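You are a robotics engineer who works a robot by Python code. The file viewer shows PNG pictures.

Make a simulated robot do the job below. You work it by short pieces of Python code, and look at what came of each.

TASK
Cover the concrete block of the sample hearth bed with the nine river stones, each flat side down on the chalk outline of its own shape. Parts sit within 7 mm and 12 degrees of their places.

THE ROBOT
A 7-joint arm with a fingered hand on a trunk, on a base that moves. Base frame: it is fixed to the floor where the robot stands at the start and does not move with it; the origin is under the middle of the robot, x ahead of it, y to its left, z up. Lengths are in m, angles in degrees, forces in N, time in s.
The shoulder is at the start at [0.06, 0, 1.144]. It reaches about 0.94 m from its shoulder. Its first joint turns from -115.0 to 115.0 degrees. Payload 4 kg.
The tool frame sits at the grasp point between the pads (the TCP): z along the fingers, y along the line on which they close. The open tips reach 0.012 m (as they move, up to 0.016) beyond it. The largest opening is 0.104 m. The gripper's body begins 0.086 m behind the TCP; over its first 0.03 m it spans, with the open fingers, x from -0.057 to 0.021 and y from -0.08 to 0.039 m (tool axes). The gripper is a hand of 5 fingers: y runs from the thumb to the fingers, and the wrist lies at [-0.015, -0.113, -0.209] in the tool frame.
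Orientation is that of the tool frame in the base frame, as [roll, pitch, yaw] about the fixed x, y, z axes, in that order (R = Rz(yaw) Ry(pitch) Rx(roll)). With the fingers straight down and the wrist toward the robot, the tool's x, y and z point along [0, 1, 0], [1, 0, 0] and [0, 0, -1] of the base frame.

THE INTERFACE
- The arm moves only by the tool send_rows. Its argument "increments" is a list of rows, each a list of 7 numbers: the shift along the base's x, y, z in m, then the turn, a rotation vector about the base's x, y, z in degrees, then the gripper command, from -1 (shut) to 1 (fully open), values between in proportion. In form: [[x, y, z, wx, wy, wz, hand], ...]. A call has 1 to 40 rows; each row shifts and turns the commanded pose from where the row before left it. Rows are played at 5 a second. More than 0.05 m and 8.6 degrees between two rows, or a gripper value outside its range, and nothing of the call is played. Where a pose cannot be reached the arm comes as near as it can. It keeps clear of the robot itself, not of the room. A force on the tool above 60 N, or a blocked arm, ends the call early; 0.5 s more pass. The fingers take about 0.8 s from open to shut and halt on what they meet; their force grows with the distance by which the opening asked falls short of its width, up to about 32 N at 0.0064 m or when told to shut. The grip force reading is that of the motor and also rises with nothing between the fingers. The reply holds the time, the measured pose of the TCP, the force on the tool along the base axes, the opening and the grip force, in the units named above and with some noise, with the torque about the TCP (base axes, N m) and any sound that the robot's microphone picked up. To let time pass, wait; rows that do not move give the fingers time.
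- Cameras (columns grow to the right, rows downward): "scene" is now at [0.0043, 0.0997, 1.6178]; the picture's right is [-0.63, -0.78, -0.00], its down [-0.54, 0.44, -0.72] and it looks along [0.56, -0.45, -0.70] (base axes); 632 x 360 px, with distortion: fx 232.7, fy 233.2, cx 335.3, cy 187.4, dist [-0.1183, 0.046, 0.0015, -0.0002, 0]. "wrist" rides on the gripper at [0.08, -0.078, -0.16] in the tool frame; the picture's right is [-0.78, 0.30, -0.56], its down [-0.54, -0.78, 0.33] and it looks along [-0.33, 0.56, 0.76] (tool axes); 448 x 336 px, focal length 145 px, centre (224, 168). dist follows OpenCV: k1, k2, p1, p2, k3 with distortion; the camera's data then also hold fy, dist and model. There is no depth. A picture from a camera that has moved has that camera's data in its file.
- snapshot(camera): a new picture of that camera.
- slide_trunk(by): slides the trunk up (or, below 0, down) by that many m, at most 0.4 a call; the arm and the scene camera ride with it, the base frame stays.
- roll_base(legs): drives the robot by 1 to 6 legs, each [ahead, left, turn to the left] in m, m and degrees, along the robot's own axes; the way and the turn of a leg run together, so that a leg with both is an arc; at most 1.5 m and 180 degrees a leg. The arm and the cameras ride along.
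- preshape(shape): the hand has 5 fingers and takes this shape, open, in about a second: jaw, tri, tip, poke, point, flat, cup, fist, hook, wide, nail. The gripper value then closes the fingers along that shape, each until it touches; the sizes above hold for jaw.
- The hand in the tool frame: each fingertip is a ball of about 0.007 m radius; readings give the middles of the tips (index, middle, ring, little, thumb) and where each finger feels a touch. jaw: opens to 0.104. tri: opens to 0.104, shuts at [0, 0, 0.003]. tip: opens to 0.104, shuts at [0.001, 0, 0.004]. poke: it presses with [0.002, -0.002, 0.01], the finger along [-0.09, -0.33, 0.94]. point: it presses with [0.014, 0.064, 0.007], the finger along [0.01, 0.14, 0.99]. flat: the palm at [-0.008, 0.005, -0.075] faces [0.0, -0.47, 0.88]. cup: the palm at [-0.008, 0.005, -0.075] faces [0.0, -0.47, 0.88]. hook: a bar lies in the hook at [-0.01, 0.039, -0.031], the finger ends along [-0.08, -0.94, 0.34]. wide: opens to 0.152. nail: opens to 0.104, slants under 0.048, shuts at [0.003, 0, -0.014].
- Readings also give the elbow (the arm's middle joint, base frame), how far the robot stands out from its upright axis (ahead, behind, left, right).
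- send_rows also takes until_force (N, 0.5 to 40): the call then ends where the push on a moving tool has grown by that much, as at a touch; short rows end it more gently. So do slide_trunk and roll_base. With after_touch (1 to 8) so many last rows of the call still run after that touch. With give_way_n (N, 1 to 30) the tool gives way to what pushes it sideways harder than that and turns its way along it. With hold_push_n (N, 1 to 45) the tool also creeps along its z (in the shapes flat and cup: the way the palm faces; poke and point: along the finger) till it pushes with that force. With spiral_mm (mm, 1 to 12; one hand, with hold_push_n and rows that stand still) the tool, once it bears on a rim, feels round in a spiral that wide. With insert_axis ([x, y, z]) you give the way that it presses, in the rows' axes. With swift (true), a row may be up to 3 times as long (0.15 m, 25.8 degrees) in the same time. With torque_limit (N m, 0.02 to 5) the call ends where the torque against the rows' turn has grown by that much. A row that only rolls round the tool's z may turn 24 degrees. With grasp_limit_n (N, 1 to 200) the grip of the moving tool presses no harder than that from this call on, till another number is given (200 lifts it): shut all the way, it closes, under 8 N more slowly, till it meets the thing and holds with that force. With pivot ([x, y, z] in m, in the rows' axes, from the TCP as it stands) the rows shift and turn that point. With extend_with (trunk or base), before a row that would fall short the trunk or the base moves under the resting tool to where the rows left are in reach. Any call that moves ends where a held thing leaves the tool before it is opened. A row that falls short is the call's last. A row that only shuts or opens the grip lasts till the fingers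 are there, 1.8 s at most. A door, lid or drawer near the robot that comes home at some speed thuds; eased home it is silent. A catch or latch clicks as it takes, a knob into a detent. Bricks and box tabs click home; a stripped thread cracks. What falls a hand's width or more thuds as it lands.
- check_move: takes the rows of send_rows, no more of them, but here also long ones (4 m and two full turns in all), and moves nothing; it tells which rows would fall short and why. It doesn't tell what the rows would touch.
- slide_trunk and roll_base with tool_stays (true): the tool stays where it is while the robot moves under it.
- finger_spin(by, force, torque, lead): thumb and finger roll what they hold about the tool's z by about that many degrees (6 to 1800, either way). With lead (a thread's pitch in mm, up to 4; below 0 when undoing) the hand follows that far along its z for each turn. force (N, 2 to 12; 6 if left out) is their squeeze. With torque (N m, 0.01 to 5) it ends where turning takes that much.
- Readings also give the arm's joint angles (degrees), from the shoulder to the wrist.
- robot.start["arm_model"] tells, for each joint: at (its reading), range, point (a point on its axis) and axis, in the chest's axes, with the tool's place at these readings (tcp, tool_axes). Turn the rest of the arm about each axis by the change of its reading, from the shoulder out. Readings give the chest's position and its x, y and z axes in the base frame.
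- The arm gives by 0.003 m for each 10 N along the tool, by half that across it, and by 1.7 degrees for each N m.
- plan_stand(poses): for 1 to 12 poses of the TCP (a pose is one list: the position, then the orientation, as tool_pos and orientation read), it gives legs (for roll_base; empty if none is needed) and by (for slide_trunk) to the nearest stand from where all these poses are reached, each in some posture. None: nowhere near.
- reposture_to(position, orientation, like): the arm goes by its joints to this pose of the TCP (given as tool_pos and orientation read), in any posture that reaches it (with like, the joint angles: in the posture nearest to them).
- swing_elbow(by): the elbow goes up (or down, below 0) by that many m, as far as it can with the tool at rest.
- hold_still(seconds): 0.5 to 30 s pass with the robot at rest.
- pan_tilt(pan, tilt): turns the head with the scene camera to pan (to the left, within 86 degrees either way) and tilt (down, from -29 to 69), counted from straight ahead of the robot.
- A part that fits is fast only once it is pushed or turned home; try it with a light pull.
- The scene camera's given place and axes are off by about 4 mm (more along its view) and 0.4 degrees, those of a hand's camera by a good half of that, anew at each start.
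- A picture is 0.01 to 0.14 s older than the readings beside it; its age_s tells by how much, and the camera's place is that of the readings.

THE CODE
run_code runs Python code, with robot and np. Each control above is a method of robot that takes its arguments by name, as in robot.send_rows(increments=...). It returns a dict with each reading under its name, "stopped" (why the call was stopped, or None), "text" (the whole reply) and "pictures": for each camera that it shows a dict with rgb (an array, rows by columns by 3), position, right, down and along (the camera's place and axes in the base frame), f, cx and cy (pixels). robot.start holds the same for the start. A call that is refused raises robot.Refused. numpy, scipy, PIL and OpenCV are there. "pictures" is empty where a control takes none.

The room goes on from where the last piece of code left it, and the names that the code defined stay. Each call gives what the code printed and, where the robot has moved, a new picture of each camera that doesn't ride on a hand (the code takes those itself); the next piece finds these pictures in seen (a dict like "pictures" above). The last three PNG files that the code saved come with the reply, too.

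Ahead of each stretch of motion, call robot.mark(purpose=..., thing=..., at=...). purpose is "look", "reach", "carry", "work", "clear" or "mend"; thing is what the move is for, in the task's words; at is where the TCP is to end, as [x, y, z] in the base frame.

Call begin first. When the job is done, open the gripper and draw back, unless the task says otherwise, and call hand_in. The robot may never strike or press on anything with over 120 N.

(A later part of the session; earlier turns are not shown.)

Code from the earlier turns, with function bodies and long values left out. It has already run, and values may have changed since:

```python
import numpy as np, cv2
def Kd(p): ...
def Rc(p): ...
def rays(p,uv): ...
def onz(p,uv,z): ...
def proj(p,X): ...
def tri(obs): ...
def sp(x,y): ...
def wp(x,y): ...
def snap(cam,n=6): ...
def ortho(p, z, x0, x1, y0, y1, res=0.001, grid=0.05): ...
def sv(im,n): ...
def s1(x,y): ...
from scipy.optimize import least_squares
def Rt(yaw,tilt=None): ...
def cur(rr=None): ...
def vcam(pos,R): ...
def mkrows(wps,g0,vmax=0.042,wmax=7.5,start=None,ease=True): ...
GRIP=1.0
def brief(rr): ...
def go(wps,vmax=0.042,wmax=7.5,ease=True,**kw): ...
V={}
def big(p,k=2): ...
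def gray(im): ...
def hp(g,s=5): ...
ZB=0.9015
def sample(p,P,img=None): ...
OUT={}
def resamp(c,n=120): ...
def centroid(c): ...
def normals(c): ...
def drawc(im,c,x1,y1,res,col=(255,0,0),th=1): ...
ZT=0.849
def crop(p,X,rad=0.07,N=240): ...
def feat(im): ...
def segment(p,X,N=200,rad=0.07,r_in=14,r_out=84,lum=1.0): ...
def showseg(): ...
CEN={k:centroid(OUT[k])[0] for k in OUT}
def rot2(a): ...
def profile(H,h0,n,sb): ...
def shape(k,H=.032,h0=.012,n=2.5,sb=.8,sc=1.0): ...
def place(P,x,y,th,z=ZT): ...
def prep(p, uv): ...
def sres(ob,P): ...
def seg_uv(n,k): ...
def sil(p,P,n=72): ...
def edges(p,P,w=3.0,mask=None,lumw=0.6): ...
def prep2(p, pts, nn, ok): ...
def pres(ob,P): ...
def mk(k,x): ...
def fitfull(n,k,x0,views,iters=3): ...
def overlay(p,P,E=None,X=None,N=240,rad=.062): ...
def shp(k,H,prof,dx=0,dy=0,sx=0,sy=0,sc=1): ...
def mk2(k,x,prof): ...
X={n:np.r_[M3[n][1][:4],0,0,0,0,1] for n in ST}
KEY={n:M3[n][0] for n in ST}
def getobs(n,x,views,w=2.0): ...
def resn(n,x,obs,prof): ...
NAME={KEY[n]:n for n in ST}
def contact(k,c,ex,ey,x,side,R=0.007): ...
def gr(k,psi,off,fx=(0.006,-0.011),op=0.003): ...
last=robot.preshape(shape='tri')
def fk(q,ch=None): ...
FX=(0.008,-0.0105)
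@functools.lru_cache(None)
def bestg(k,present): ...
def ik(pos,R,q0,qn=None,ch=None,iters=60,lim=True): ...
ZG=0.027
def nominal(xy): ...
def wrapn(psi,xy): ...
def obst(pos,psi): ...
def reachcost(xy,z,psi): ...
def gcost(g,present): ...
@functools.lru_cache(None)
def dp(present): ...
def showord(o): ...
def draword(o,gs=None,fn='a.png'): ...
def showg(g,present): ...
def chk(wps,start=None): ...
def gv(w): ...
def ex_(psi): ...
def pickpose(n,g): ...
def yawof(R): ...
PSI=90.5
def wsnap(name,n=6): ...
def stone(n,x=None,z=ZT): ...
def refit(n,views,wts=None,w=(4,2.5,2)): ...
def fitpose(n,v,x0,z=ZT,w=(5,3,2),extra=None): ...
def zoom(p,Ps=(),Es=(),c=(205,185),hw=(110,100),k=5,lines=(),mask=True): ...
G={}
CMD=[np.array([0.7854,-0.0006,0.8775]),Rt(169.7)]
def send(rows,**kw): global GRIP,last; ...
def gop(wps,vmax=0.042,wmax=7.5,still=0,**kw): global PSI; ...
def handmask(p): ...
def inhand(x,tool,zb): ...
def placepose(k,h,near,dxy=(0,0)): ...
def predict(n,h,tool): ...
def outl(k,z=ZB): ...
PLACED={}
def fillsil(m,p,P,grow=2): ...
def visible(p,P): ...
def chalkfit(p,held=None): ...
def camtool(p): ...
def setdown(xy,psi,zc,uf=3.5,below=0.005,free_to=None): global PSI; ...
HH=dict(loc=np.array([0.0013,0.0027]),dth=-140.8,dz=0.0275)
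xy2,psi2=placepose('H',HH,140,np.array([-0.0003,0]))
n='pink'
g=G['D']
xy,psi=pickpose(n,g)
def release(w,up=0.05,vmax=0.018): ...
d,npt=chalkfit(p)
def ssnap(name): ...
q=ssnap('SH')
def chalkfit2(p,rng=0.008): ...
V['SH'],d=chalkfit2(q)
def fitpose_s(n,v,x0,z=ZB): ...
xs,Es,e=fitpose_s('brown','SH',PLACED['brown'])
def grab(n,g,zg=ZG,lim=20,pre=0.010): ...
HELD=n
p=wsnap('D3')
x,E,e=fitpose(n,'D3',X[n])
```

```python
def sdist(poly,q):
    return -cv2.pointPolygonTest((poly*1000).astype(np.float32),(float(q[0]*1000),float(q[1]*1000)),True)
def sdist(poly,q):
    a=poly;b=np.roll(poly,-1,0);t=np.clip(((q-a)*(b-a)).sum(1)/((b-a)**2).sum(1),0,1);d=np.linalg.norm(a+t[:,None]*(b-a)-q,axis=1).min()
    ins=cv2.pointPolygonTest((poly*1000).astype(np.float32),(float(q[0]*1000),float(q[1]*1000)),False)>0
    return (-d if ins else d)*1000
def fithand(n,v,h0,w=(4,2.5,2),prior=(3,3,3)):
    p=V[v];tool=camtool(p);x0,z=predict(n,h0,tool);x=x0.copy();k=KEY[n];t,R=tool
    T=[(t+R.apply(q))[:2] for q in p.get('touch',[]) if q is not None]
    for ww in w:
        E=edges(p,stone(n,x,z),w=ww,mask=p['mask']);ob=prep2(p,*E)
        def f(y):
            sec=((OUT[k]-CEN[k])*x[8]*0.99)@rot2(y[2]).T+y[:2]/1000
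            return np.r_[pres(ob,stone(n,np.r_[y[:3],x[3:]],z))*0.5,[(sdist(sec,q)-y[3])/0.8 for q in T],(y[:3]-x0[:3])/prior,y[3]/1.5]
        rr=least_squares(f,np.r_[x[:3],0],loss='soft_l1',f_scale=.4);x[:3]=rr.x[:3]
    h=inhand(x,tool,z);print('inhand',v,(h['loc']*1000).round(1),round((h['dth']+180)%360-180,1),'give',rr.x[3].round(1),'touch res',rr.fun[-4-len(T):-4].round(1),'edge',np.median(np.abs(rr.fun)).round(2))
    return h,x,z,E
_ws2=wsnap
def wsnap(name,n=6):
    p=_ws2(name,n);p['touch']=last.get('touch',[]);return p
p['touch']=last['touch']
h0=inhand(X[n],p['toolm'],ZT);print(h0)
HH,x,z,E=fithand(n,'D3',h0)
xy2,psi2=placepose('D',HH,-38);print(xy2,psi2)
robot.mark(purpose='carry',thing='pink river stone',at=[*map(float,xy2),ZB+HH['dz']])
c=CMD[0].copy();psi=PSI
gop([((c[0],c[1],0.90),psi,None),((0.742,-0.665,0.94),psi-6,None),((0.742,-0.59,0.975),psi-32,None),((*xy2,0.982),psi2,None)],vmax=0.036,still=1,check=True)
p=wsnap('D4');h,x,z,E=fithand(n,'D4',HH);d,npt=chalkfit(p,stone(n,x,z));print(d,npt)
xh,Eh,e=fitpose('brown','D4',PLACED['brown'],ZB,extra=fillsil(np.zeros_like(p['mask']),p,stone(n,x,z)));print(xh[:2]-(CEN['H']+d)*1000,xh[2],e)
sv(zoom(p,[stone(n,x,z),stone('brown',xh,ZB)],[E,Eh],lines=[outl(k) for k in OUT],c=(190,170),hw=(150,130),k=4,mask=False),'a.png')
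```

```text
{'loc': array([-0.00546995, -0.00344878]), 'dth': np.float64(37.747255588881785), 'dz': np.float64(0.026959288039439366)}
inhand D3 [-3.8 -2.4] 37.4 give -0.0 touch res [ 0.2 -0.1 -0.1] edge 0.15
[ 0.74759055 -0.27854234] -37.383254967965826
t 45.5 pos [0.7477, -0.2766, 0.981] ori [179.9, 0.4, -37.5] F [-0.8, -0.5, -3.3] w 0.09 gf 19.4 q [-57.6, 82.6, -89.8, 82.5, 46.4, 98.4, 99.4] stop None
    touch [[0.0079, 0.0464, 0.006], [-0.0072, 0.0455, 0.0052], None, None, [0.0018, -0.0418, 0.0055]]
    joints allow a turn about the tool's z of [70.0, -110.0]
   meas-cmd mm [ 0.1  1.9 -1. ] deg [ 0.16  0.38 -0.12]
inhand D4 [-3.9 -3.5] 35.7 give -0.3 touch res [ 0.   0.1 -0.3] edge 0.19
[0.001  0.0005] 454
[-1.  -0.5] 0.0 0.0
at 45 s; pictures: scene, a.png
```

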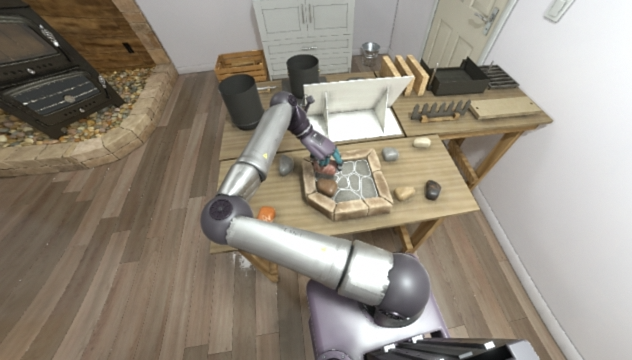

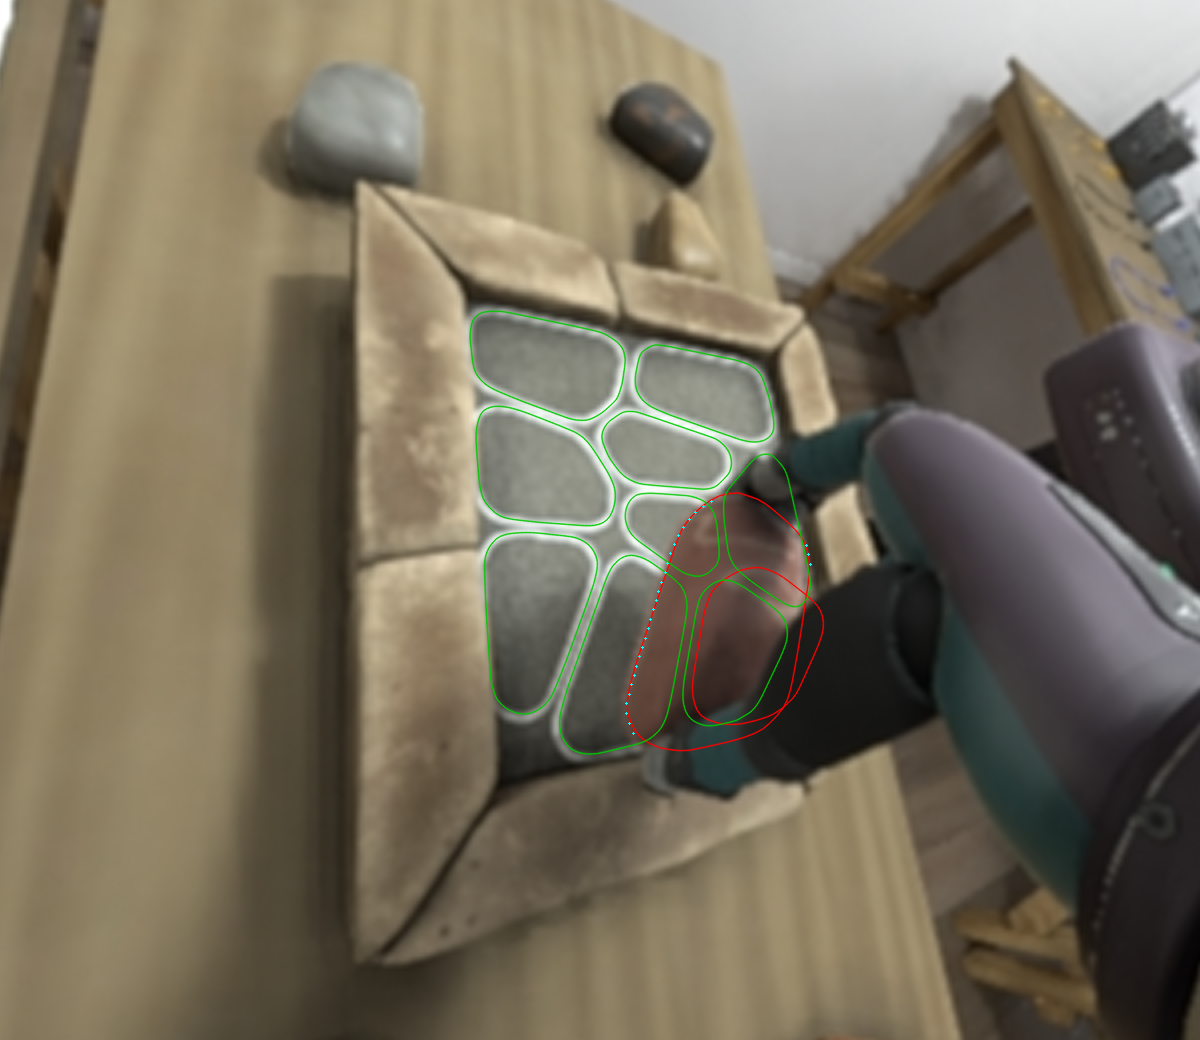

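```python
HH=dict(loc=(h['loc']+HH['loc'])/2,dth=(h['dth']+HH['dth'])/2,dz=HH['dz'])
print(HH,h['dth'])
HH['dth']=36.6
xy2,psi2=placepose('D',HH,-38,np.array([0.0008,0.0]));print(xy2,psi2)
def setdown2(n,xy2,psi2,HH,name,**kw):
    r_=setdown(xy2,psi2,ZB+HH['dz'],**kw)
    CMD[0]=np.array([xy2[0],xy2[1],last['tool_pos'][2] if last['stopped'] else CMD[0][2]]);CMD[1]=Rt(psi2)
    print('z above expected mm',round((last['tool_pos'][2]-ZB-HH['dz'])*1000,1),'xy err',((np.array(last['tool_pos'][:2])-xy2)*1000).round(1))
    p=wsnap(name);h,x,z,E=fithand(n,name,HH);d,npt=chalkfit(p,stone(n,x,z));print('stone-outline mm',(x[:2]-(CEN[KEY[n]]+d)*1000).round(1),x[2].round(1),d,npt)
    sv(zoom(p,[stone(n,x,z)],[E],lines=[outl(k) for k in OUT if NAME[k] not in PLACED],c=(200,185),hw=(120,100),k=5,mask=False),'a.png')
    return x
x=setdown2(n,xy2,psi2,HH,'D5')
```

```text
{'loc': array([-0.00383035, -0.00297419]), 'dth': np.float64(36.55023435800378), 'dz': np.float64(0.026959288039439366)} 35.717213748041736
[ 0.74876181 -0.27808413] -36.599999999999994
t 48.9 pos [0.7482, -0.2754, 0.9288] ori [-179.9, 0.0, -36.6] F [-0.5, -0.3, -2.8] w 0.0894 gf 19.8 q [-57.9, 87.9, -86.1, 83.2, 51.4, 93.9, 101.3] stop stopped in row 15: the force on the tool changed by as much as was asked; the commanded pose now lies on the row's line, as far along as the tool got
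    touch [[0.0074, 0.0455, 0.0038], [-0.0077, 0.0446, 0.0051], None, None, [0.0, -0.0436, 0.0048]]
    joints allow a turn about the tool's z of [80.0, -90.0]
    stopped in row 15 the force on the tool changed by as much as was asked; the commanded pose now lies on the row's line, as far along as the tool got
   meas-cmd mm [0. 0. 0.] deg [0. 0. 0.]
z above expected mm 0.3 xy err [-0.6  2.7]
inhand D5 [-2.1 -1.7] 34.3 give 0.3 touch res [-0.2  0.7 -0.1] edge 0.2
stone-outline mm [ 0.1 -0.2] -2.3 [0.00175 0.001  ] 373
at 49 s; pictures: scene, a.png
```

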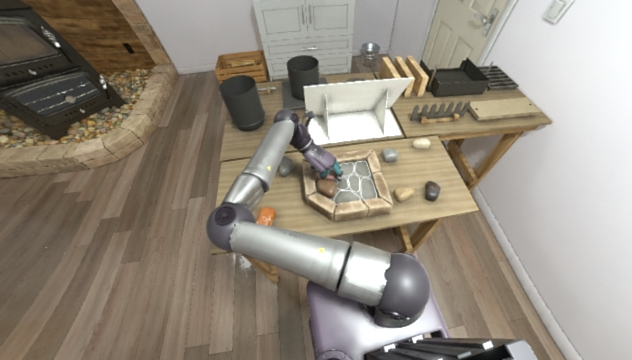

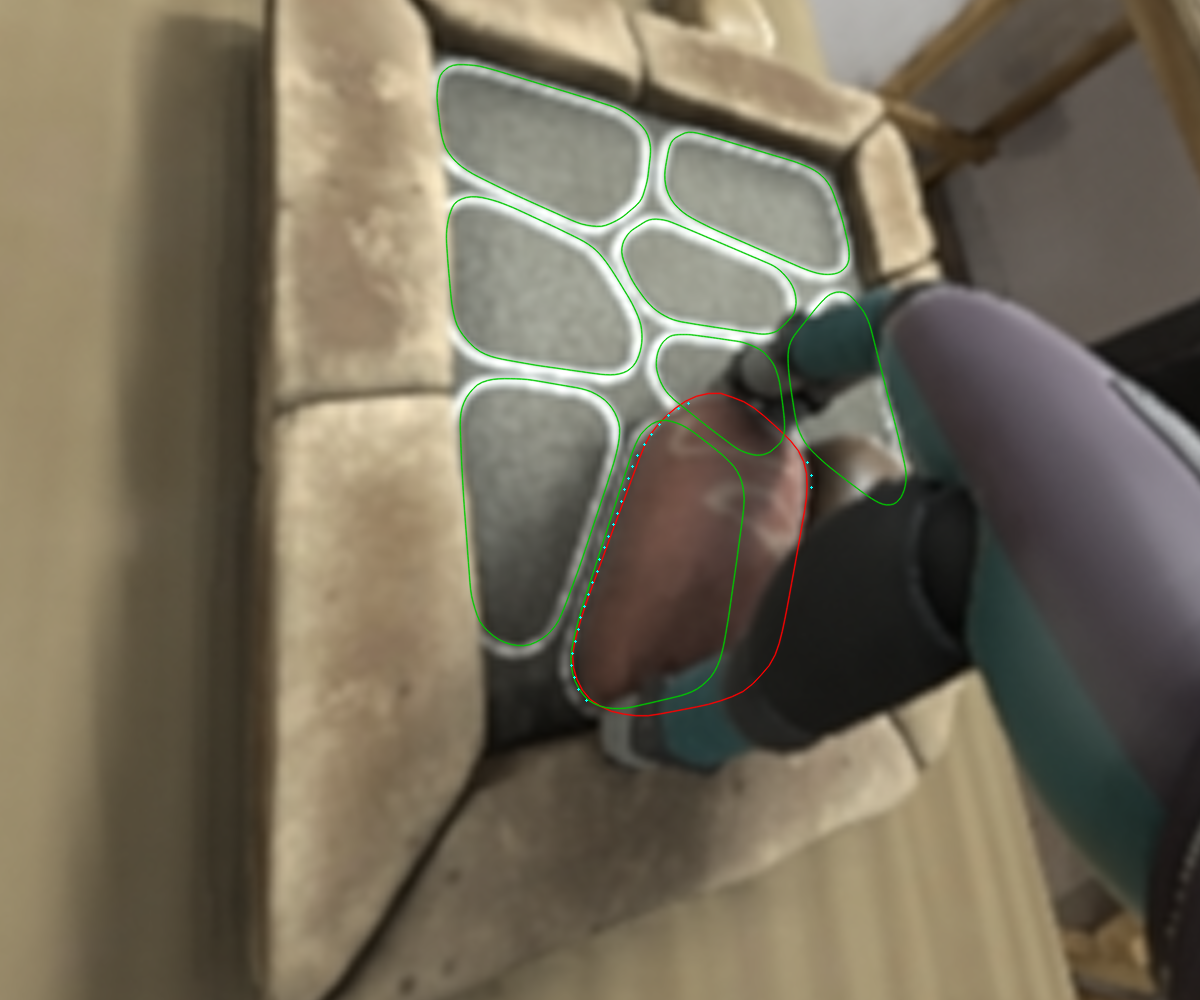

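```python
PLACED['pink']=np.r_[CEN['D']*1000,-1,X['pink'][3:]]
release(0.102,0.045)
p=wsnap('D6')
def checkplaced(v,names,fn='b.png',c=(190,185),hw=(140,120),k=4,held=None):
    p=V[v];d,npt=chalkfit(p,held);Ps=[];Es=[]
    for nm in names:
        ex=np.zeros_like(p['mask'])
        if held is not None: ex=fillsil(ex,p,held)
        me=np.linalg.norm(np.r_[PLACED[nm][:2]/1000,ZB]-p['position'])
        for o in PLACED:
            if o!=nm and np.linalg.norm(np.r_[PLACED[o][:2]/1000,ZB]-p['position'])<me: ex=fillsil(ex,p,stone(o,PLACED[o],ZB),1)
        x0=PLACED[nm].copy();x0[:2]+=d*1000
        xh,Eh,e=fitpose(nm,v,x0,ZB,w=(3,2,1.5),extra=ex);Ps.append(stone(nm,xh,ZB));Es.append(Eh)
        print(v,nm,'off mm',(xh[:2]-(CEN[KEY[nm]]+d)*1000).round(1),'deg',xh[2].round(1),'res',round(e,2),'pts',Eh[2].sum(),'chalk',d,npt)
    sv(zoom(p,Ps,Es,lines=[outl(k_)+np.r_[d,0] for k_ in OUT if NAME[k_] not in PLACED],c=c,hw=hw,k=k,mask=False),fn)
checkplaced('D6',['pink'])
G['A']=gr('A',152,0.006,FX);showg(G['A'],'HD')
n='tan';g=G['A'];xy,psi=pickpose(n,g);print(xy,psi)
ims=[]
for v,z in(('c',0.85),('c',0.91),('a',0.85)):
    im=ortho(V[v],z,0.56,0.72,-0.62,-0.44,0.0004,0.02).copy();drawc(im,(OUT['A']-CEN['A'])@rot2(X[n][2]).T+X[n][:2]/1000,0.72,-0.44,0.0004)
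    for b in([0,-.05,0],[.009,.05,0],[-.009,.05,0]):
        q=np.r_[xy,0]+Rt(psi).apply(b);cv2.circle(im,(int((-0.44-q[1])/.0004),int((0.72-q[0])/.0004)),20,(0,255,0))
    ims.append(im)
sv(np.hstack(ims),'a.png');print(last['elbow'])
```

```text
t 51.3 pos [0.7484, -0.2781, 0.9734] ori [179.8, 0.1, -36.6] F [-0.9, -0.8, -0.4] w 0.0986 gf 0.0 q [-57.9, 83.5, -88.7, 82.9, 47.1, 96.6, 99.6] stop None
    joints allow a turn about the tool's z of [80.0, -100.0]
   meas-cmd mm [-0.4 -0.  -0.4] deg [-0.1  0.2  0. ]
D6 pink off mm [0.2 0.7] deg -1.8 res 0.2 pts 61 chalk [0.00125 0.00075] 404
A tan psi 152 off 6 w 72 fr 5 aT -2 aF [ 28. -29.] dv 1.0 clear 5.2
[ 0.63340712 -0.54816147] -11.06253016881135
[0.4866, -0.0322, 1.1903]
at 51 s; pictures: scene, b.png, a.png
```

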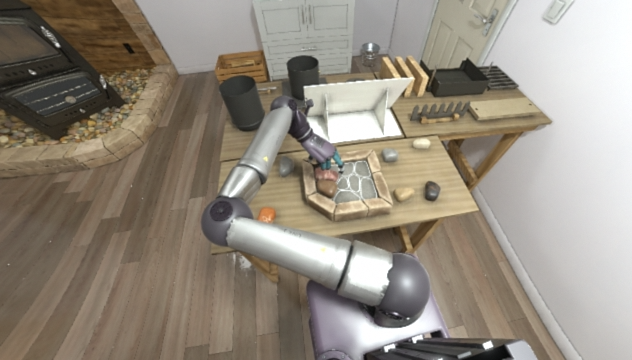

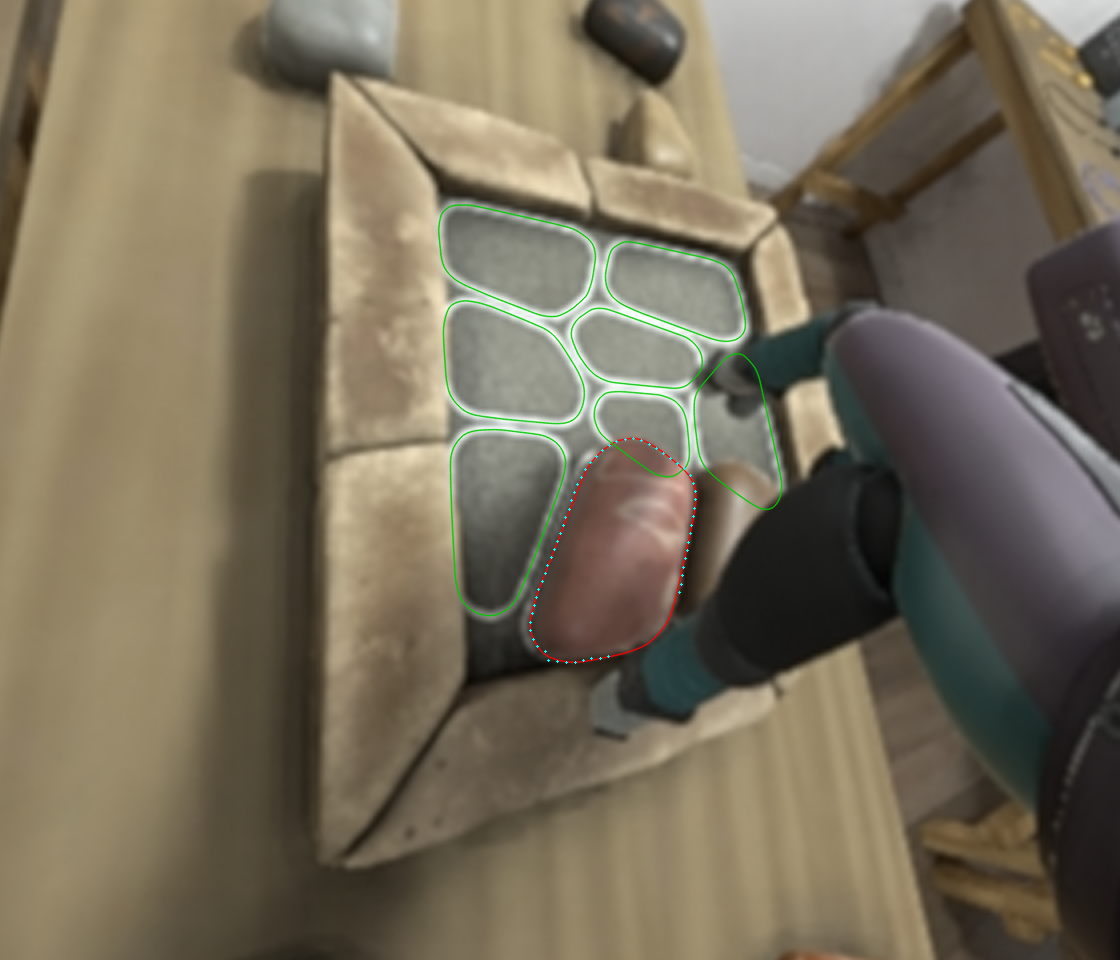

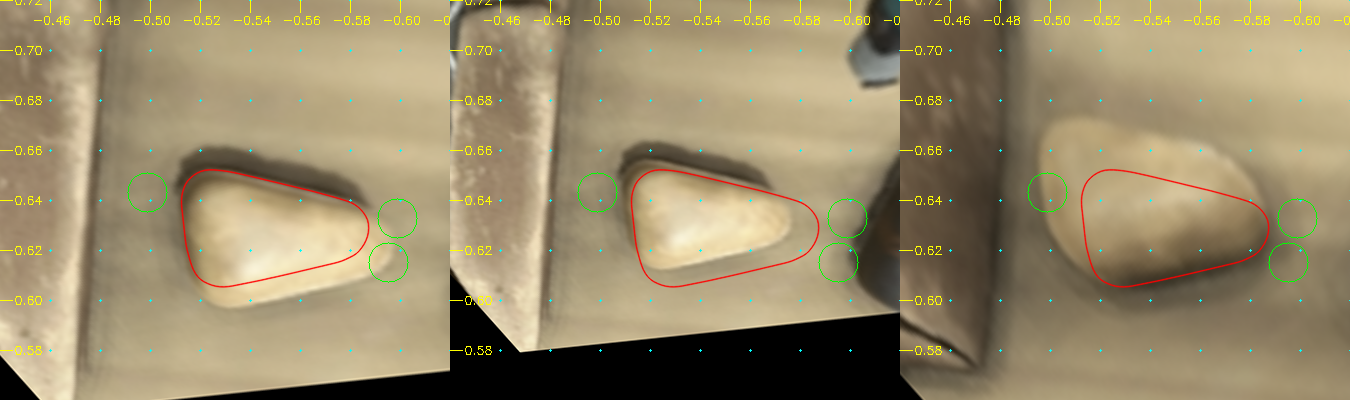

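```python
PLACED['pink'][:3]=[*(CEN['D']*1000+[.2,.5]),-1.8]
robot.mark(purpose='reach',thing='tan river stone',at=[*map(float,xy),ZT+ZG])
gop([((0.66,-0.47,0.975),psi-6,gv(0.09)),((0.637,-0.535,0.955),psi-1,gv(0.087)),((*xy,0.932),psi,gv(0.086))],still=1,check=True)
p=wsnap('A1');print(last['fingertips'])
x,E,e=fitpose(n,'A1',X[n]);print(X[n][:3],x[:3],e)
sv(zoom(p,[stone(n,x)],[E],hw=(150,130),k=4,mask=False),'a.png')
```

```text
t 53.8 pos [0.6314, -0.546, 0.9291] ori [179.9, 0.3, -11.3] F [-1.1, 0.7, -0.5] w 0.087 gf 0.0 q [-40.4, 76.2, -79.7, 118.9, 60.0, 42.5, 37.4] stop None
    joints allow a turn about the tool's z of [150.0, -20.0]
   meas-cmd mm [-2.   2.2 -2.9] deg [-0.04  0.31 -0.24]
[[0.009, 0.0499, 0.004], [-0.0087, 0.0502, 0.0041], [-0.0248, -0.0074, -0.0564], [-0.0357, -0.0076, -0.0637], [0.0002, -0.05, 0.003]]
[ 628.83821429 -545.47235308  196.93746983] [ 633.13361627 -544.91761505  191.64902738] 0.6774658462649352
at 54 s; pictures: scene, a.png
```

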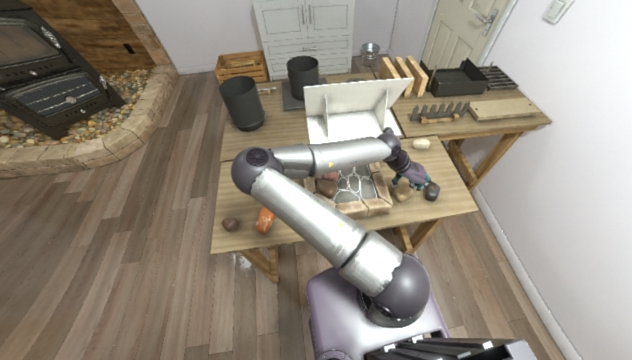

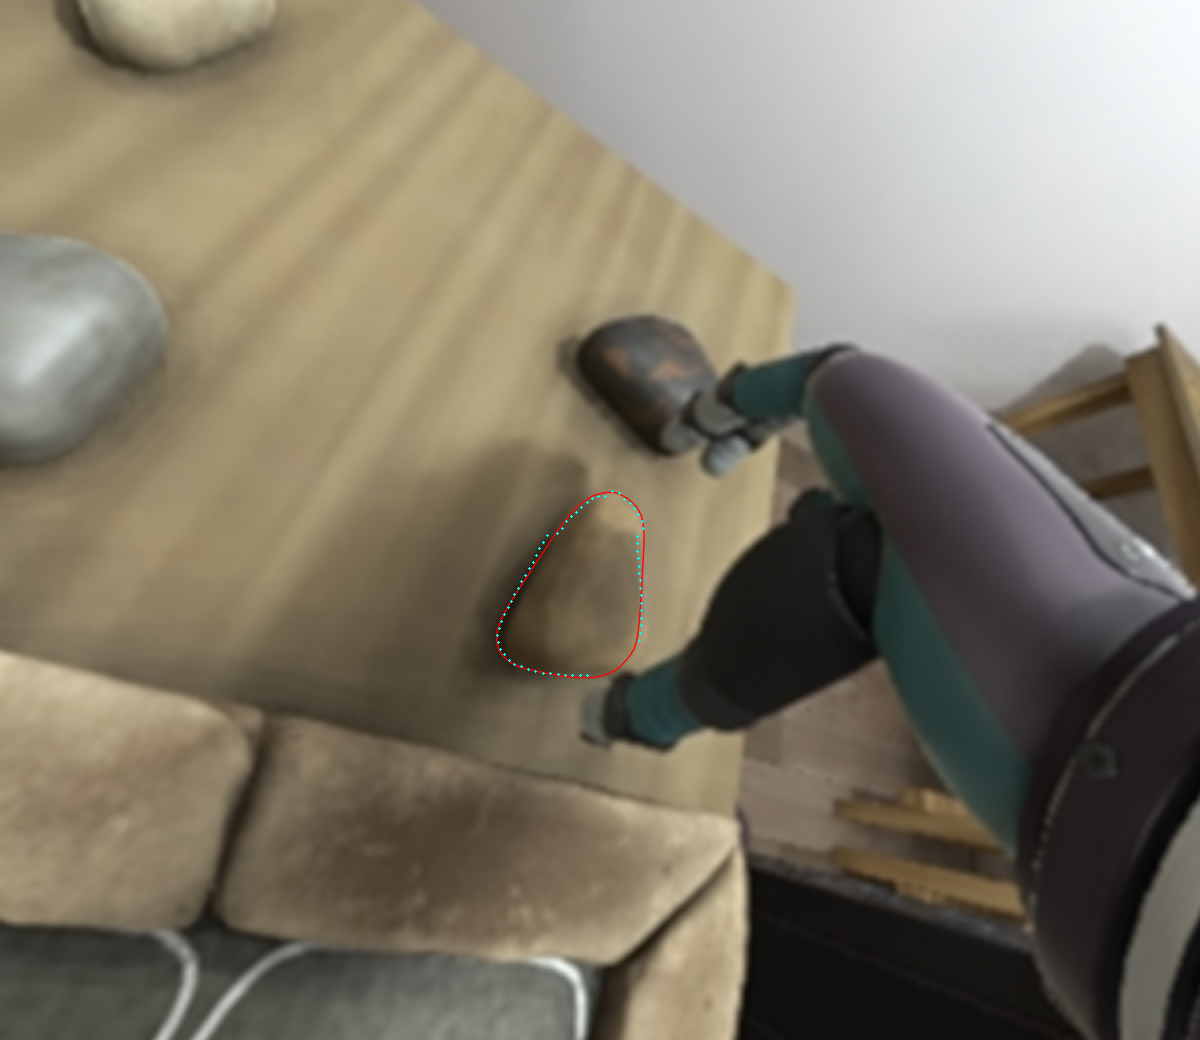

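```python
def enh(im):
    f=np.log(im.astype(np.float32)+8);m=f.mean(2,keepdims=True);c=f-m
    c=c-np.median(c,axis=(0,1));L=m-cv2.GaussianBlur(m,(0,0),40)[...,None]
    return np.clip(128+L*110+c*700,0,255).astype(np.uint8)
def multi(n,views,wts=None,fn='a.png'):
    x,E,e=refit(n,views,wts);print(n,X[n].round(2),'->',x.round(2),round(e,2))
    top=[overlay(V[v],stone(n,x),E[v],N=300) for v in views]
    bot=[enh(crop(V[v],stone(n,x).mean(0),.062,300)[0]) for v in views]
    for v,b in zip(views,bot):
        M=crop(V[v],stone(n,x).mean(0),.062,300)[1]
        for q in sil(V[v],stone(n,x))*M[0,0]+M[:,2]: cv2.circle(b,(int(round(q[0])),int(round(q[1]))),0,(255,0,0),1)
    sv(np.vstack([np.hstack(top),np.hstack(bot)]),fn);return x
x=multi('tan',['a','b','c','D1','A1','S1'])
```

```text
tan [ 628.84 -545.47  196.94   47.79    2.17   -0.24    0.01    0.01    1.03] -> [ 629.28 -545.54  196.42   43.65    2.21   -1.7    -0.11    0.01    1.04] 1.04
at 54 s; pictures: a.png
```

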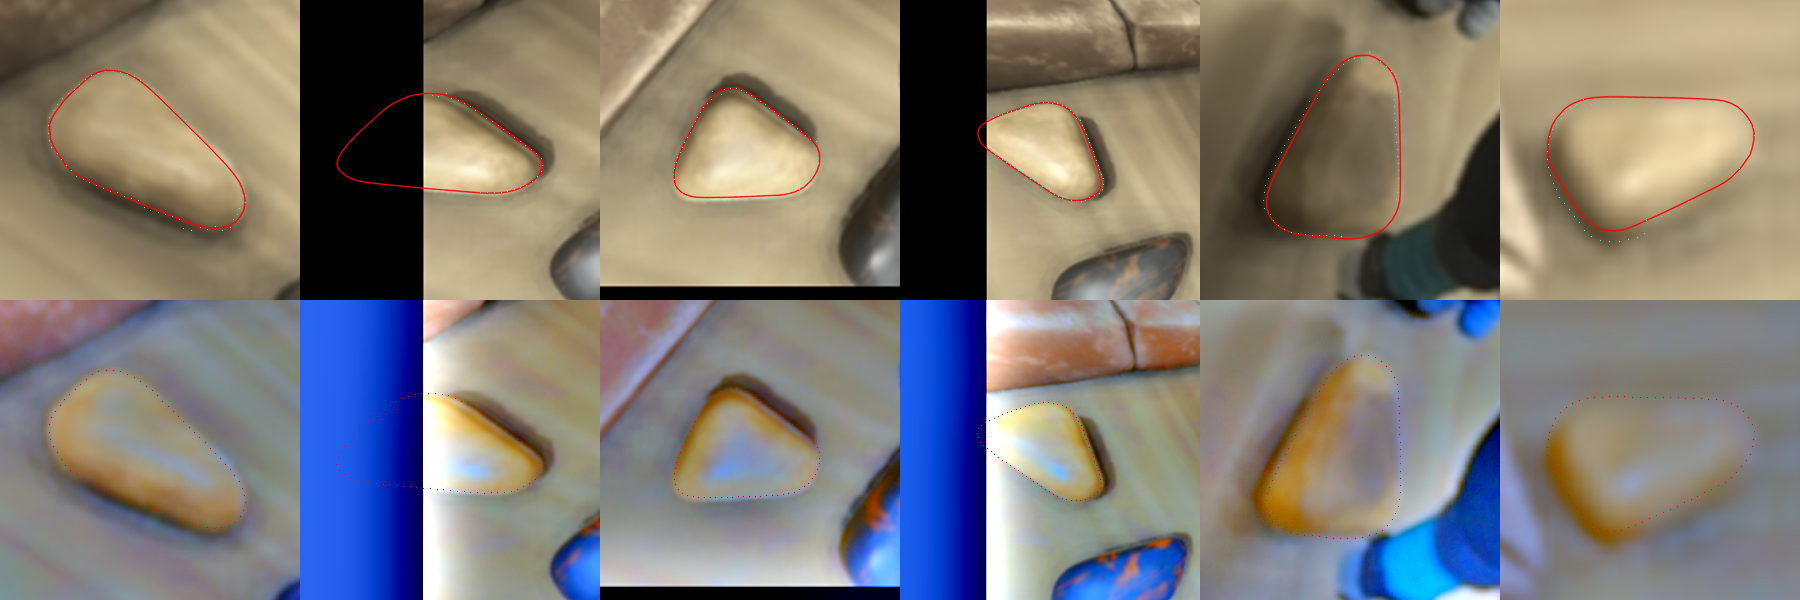

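```python
X[n]=x.copy();X[n][0]=629.9
xy,psi=pickpose(n,g);print(xy,psi)
rows=mkrows([((*(xy+[0,-0.001]),ZT+ZG),Rt(psi),GRIP)],GRIP,0.005,7.5,start=(CMD[0],CMD[1]),ease=False)
r_=send(rows,until_force=6)
if not r_['stopped']:
    send([[0,0,0,0,0,0,-1],[0,0,0,0,0,0,-1]],grasp_limit_n=20);HELD=n
p=wsnap('A3');print(last['fingertips'])
h0=inhand(X[n],p['toolm'],ZT);print(h0)
HH,x,z,E=fithand(n,'A3',h0)
im=zoom(p,[stone(n,x,z)],[E],hw=(70,70),k=6,mask=False);sv(np.hstack([im,enh(zoom(p,hw=(70,70),k=6,mask=False))]),'a.png')
```

```text
[ 0.63444429 -0.54827411] -11.583051569880666
t 56.7 pos [0.6346, -0.5477, 0.8747] ori [179.9, 0.3, -11.5] F [0.2, 0.0, 0.4] w 0.0864 gf 0.0 q [-37.6, 80.0, -71.3, 117.1, 65.2, 36.8, 38.8] stop None
    joints allow a turn about the tool's z of [150.0, -10.0]
   meas-cmd mm [ 0.2  1.6 -1.3] deg [-0.04  0.31  0.08]
t 58.5 pos [0.6341, -0.5476, 0.875] ori [179.9, 0.3, -11.3] F [0.0, -0.2, -0.7] w 0.0669 gf 20.2 q [-37.6, 79.9, -71.3, 117.3, 65.2, 36.7, 38.7] stop None
    mean force [-0.43, -0.22, 0.05]
    touch [[0.0065, 0.0384, 0.0044], [-0.0067, 0.037, 0.0043], None, None, [0.001, -0.0375, 0.0038]]
    joints allow a turn about the tool's z of [150.0, -10.0]
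   meas-cmd mm [-0.3  1.7 -1. ] deg [-0.04  0.31  0.28]
[[0.0084, 0.0407, 0.0036], [-0.0092, 0.0415, 0.0031], [-0.0237, -0.0069, -0.0628], [-0.0356, -0.0065, -0.0689], [0.0001, -0.0417, 0.0035]]
{'loc': array([-0.0050596 ,  0.00227786]), 'dth': np.float64(207.73508279445198), 'dz': np.float64(0.026395505191035173)}
inhand A3 [-4.4  2.5] -154.3 give -0.3 touch res [ 0.4 -0.9  0. ] edge 0.2
at 59 s; pictures: scene, a.png
```

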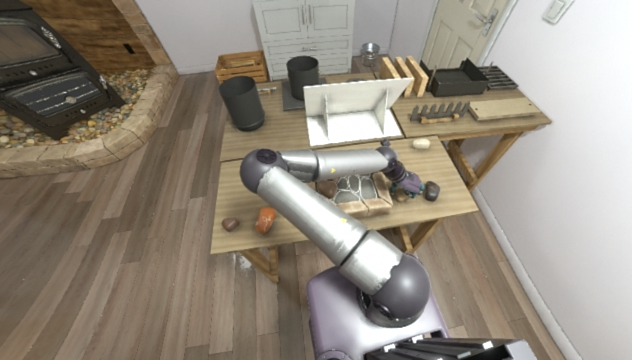

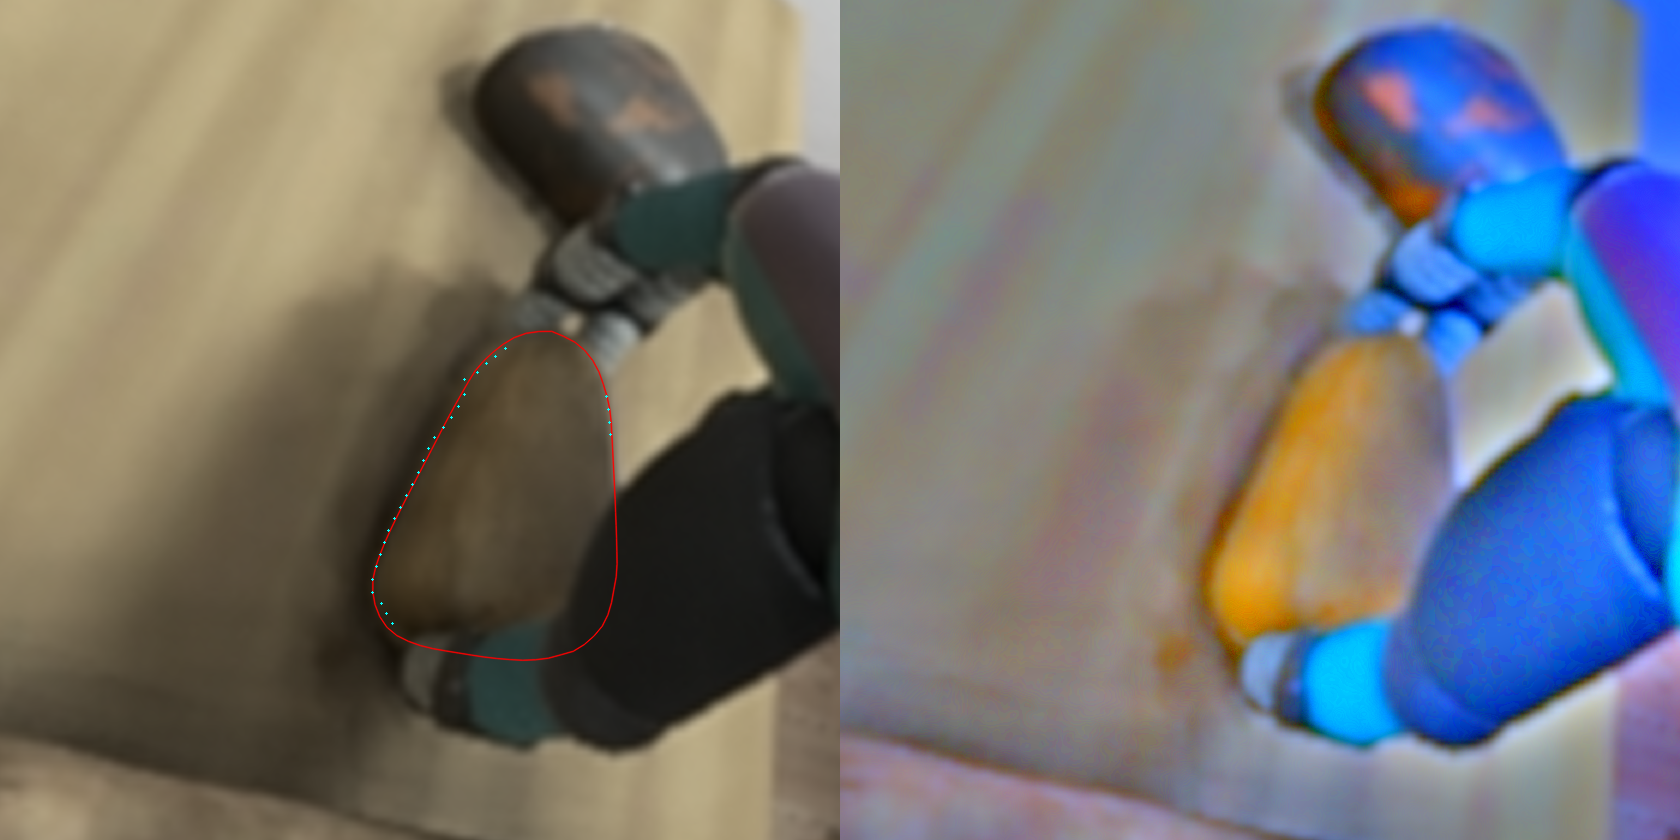

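```python
HH['dth']=-153.3;HH['dz']=0.0262
xy2,psi2=placepose('A',HH,152);print(xy2,psi2)
robot.mark(purpose='carry',thing='tan river stone',at=[*map(float,xy2),ZB+HH['dz']])
c=CMD[0].copy();psi=PSI
gop([((c[0],c[1]-0.002,0.93),psi,None),((0.645,-0.54,0.965),psi+12,None),((0.68,-0.48,0.985),psi+50,None),((*xy2,0.982),psi2,None)],vmax=0.034,still=1,check=True)
p=wsnap('A4');h,x,z,E=fithand(n,'A4',HH);d,npt=chalkfit(p,stone(n,x,z));print(d,npt)
checkplaced('A4',['pink','brown'],held=stone(n,x,z),c=(170,160))
sv(zoom(p,[stone(n,x,z)],[E],hw=(70,70),k=6,mask=False),'a.png')
```

```text
[ 0.77730477 -0.29973148] 153.3
t 65.1 pos [0.7781, -0.2973, 0.9804] ori [-180.0, -0.2, 153.3] F [-1.0, 0.6, -1.9] w 0.0668 gf 20.2 q [46.3, 45.5, 49.5, 100.4, 4.5, 34.5, -77.1] stop None
    touch [[0.0063, 0.0371, 0.0051], [-0.0064, 0.0374, 0.0041], None, None, [0.0006, -0.0375, 0.004]]
    joints allow a turn about the tool's z of [260.0, -150.0]
   meas-cmd mm [ 0.8  2.4 -1.6] deg [ 0.09  0.18 -0.  ]
inhand A4 [-2.8  2.1] -152.5 give 0.0 touch res [-3.3  0.5  0.1] edge 0.09
[0.    0.001] 517
A4 pink off mm [-1.1 -0. ] deg -1.0 res 0.27 pts 56 chalk [0.    0.001] 517
A4 brown off mm [-0.7 -1.4] deg -3.3 res 0.28 pts 72 chalk [0.    0.001] 517
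at 65 s; pictures: scene, b.png, a.png
```

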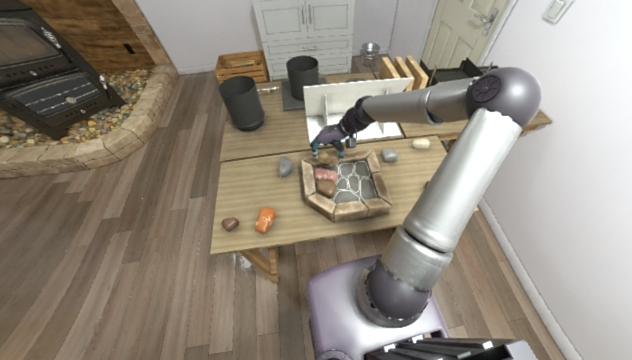

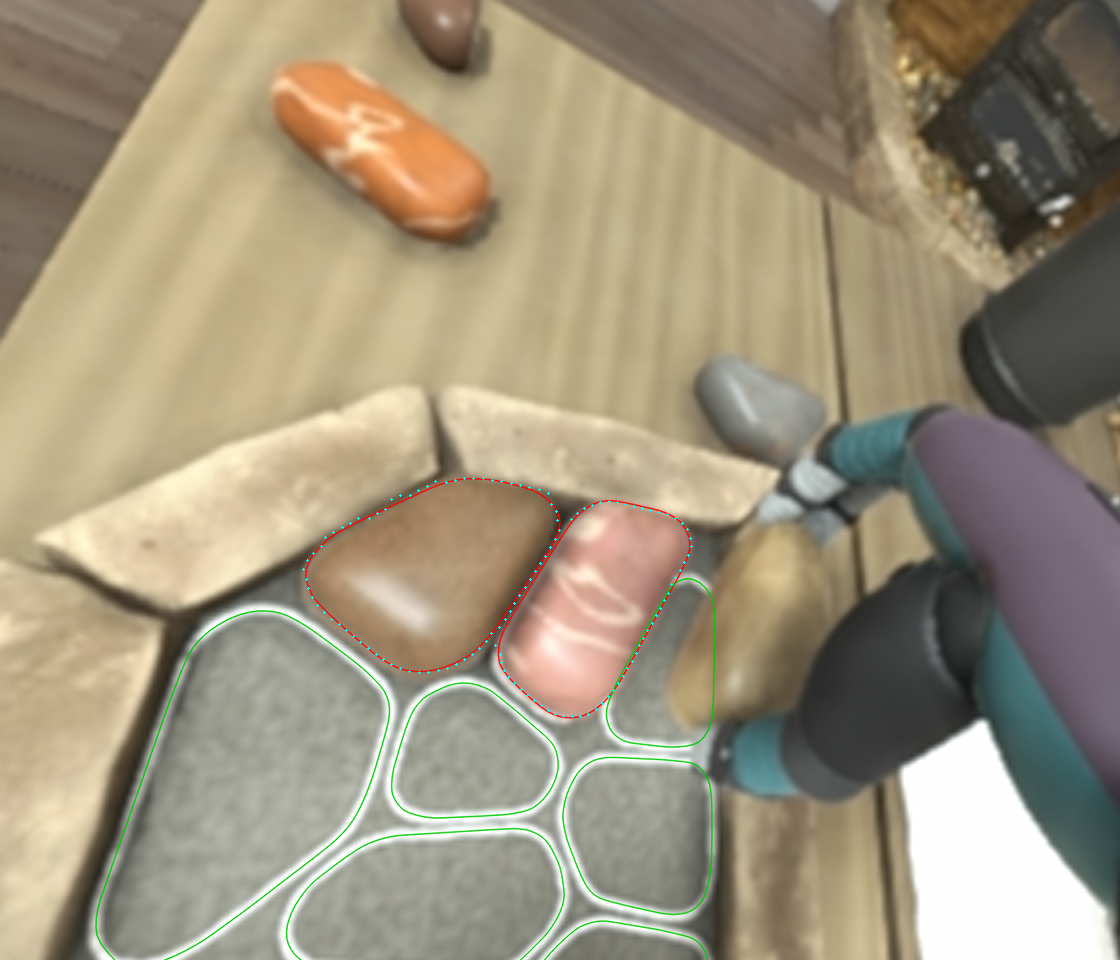

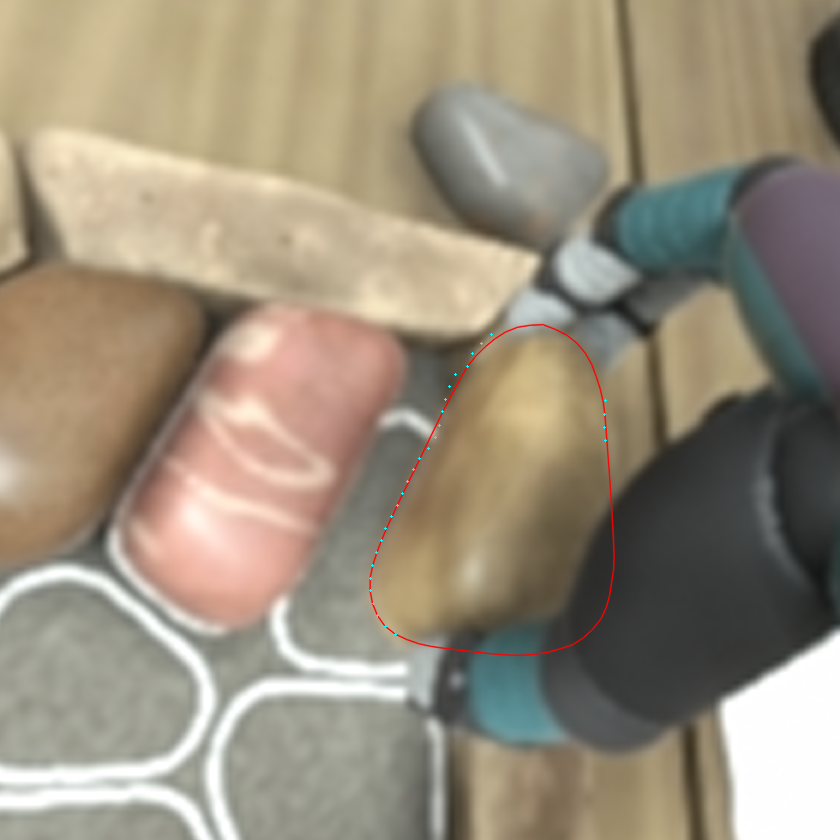

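```python
PLACED['brown'][:3]=[*(CEN['H']*1000+[-.7,-1.4]),-2.5];PLACED['pink'][:3]=[*(CEN['D']*1000+[-.5,.3]),-1.4]
CMD[0]=CMD[0]+[0,0.0012,-0.0006]
HH=dict(loc=np.array([-0.0038,0.0022]),dth=-153.3,dz=0.0262)
xy2,psi2=placepose('A',HH,152,np.array([-0.0002,0.0003]));print(xy2,psi2)
x=setdown2(n,xy2,psi2,HH,'A5')
```

```text
[ 0.77755294 -0.29996632] 153.3
t 68.5 pos [0.7774, -0.2982, 0.9297] ori [179.7, -0.2, 153.3] F [-0.5, -0.1, -0.7] w 0.0667 gf 19.2 q [45.0, 52.2, 47.0, 100.8, 2.2, 28.8, -79.7] stop stopped in row 15: the force on the tool changed by as much as was asked; the commanded pose now lies on the row's line, as far along as the tool got
    touch [[0.0067, 0.0378, 0.0053], [-0.0079, 0.0385, 0.0055], None, None, [0.0013, -0.0367, 0.004]]
    joints allow a turn about the tool's z of [80.0, -150.0]
    stopped in row 15 the force on the tool changed by as much as was asked; the commanded pose now lies on the row's line, as far along as the tool got
   meas-cmd mm [0. 0. 0.] deg [0. 0. 0.]
z above expected mm 2.0 xy err [-0.2  1.8]
inhand A5 [-5.4  1.7] -153.9 give -0.3 touch res [-0.1  0.3 -0.3] edge 0.2
stone-outline mm [0.6 0.1] -0.6 [0.      0.00125] 473
at 69 s; pictures: scene, a.png
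```

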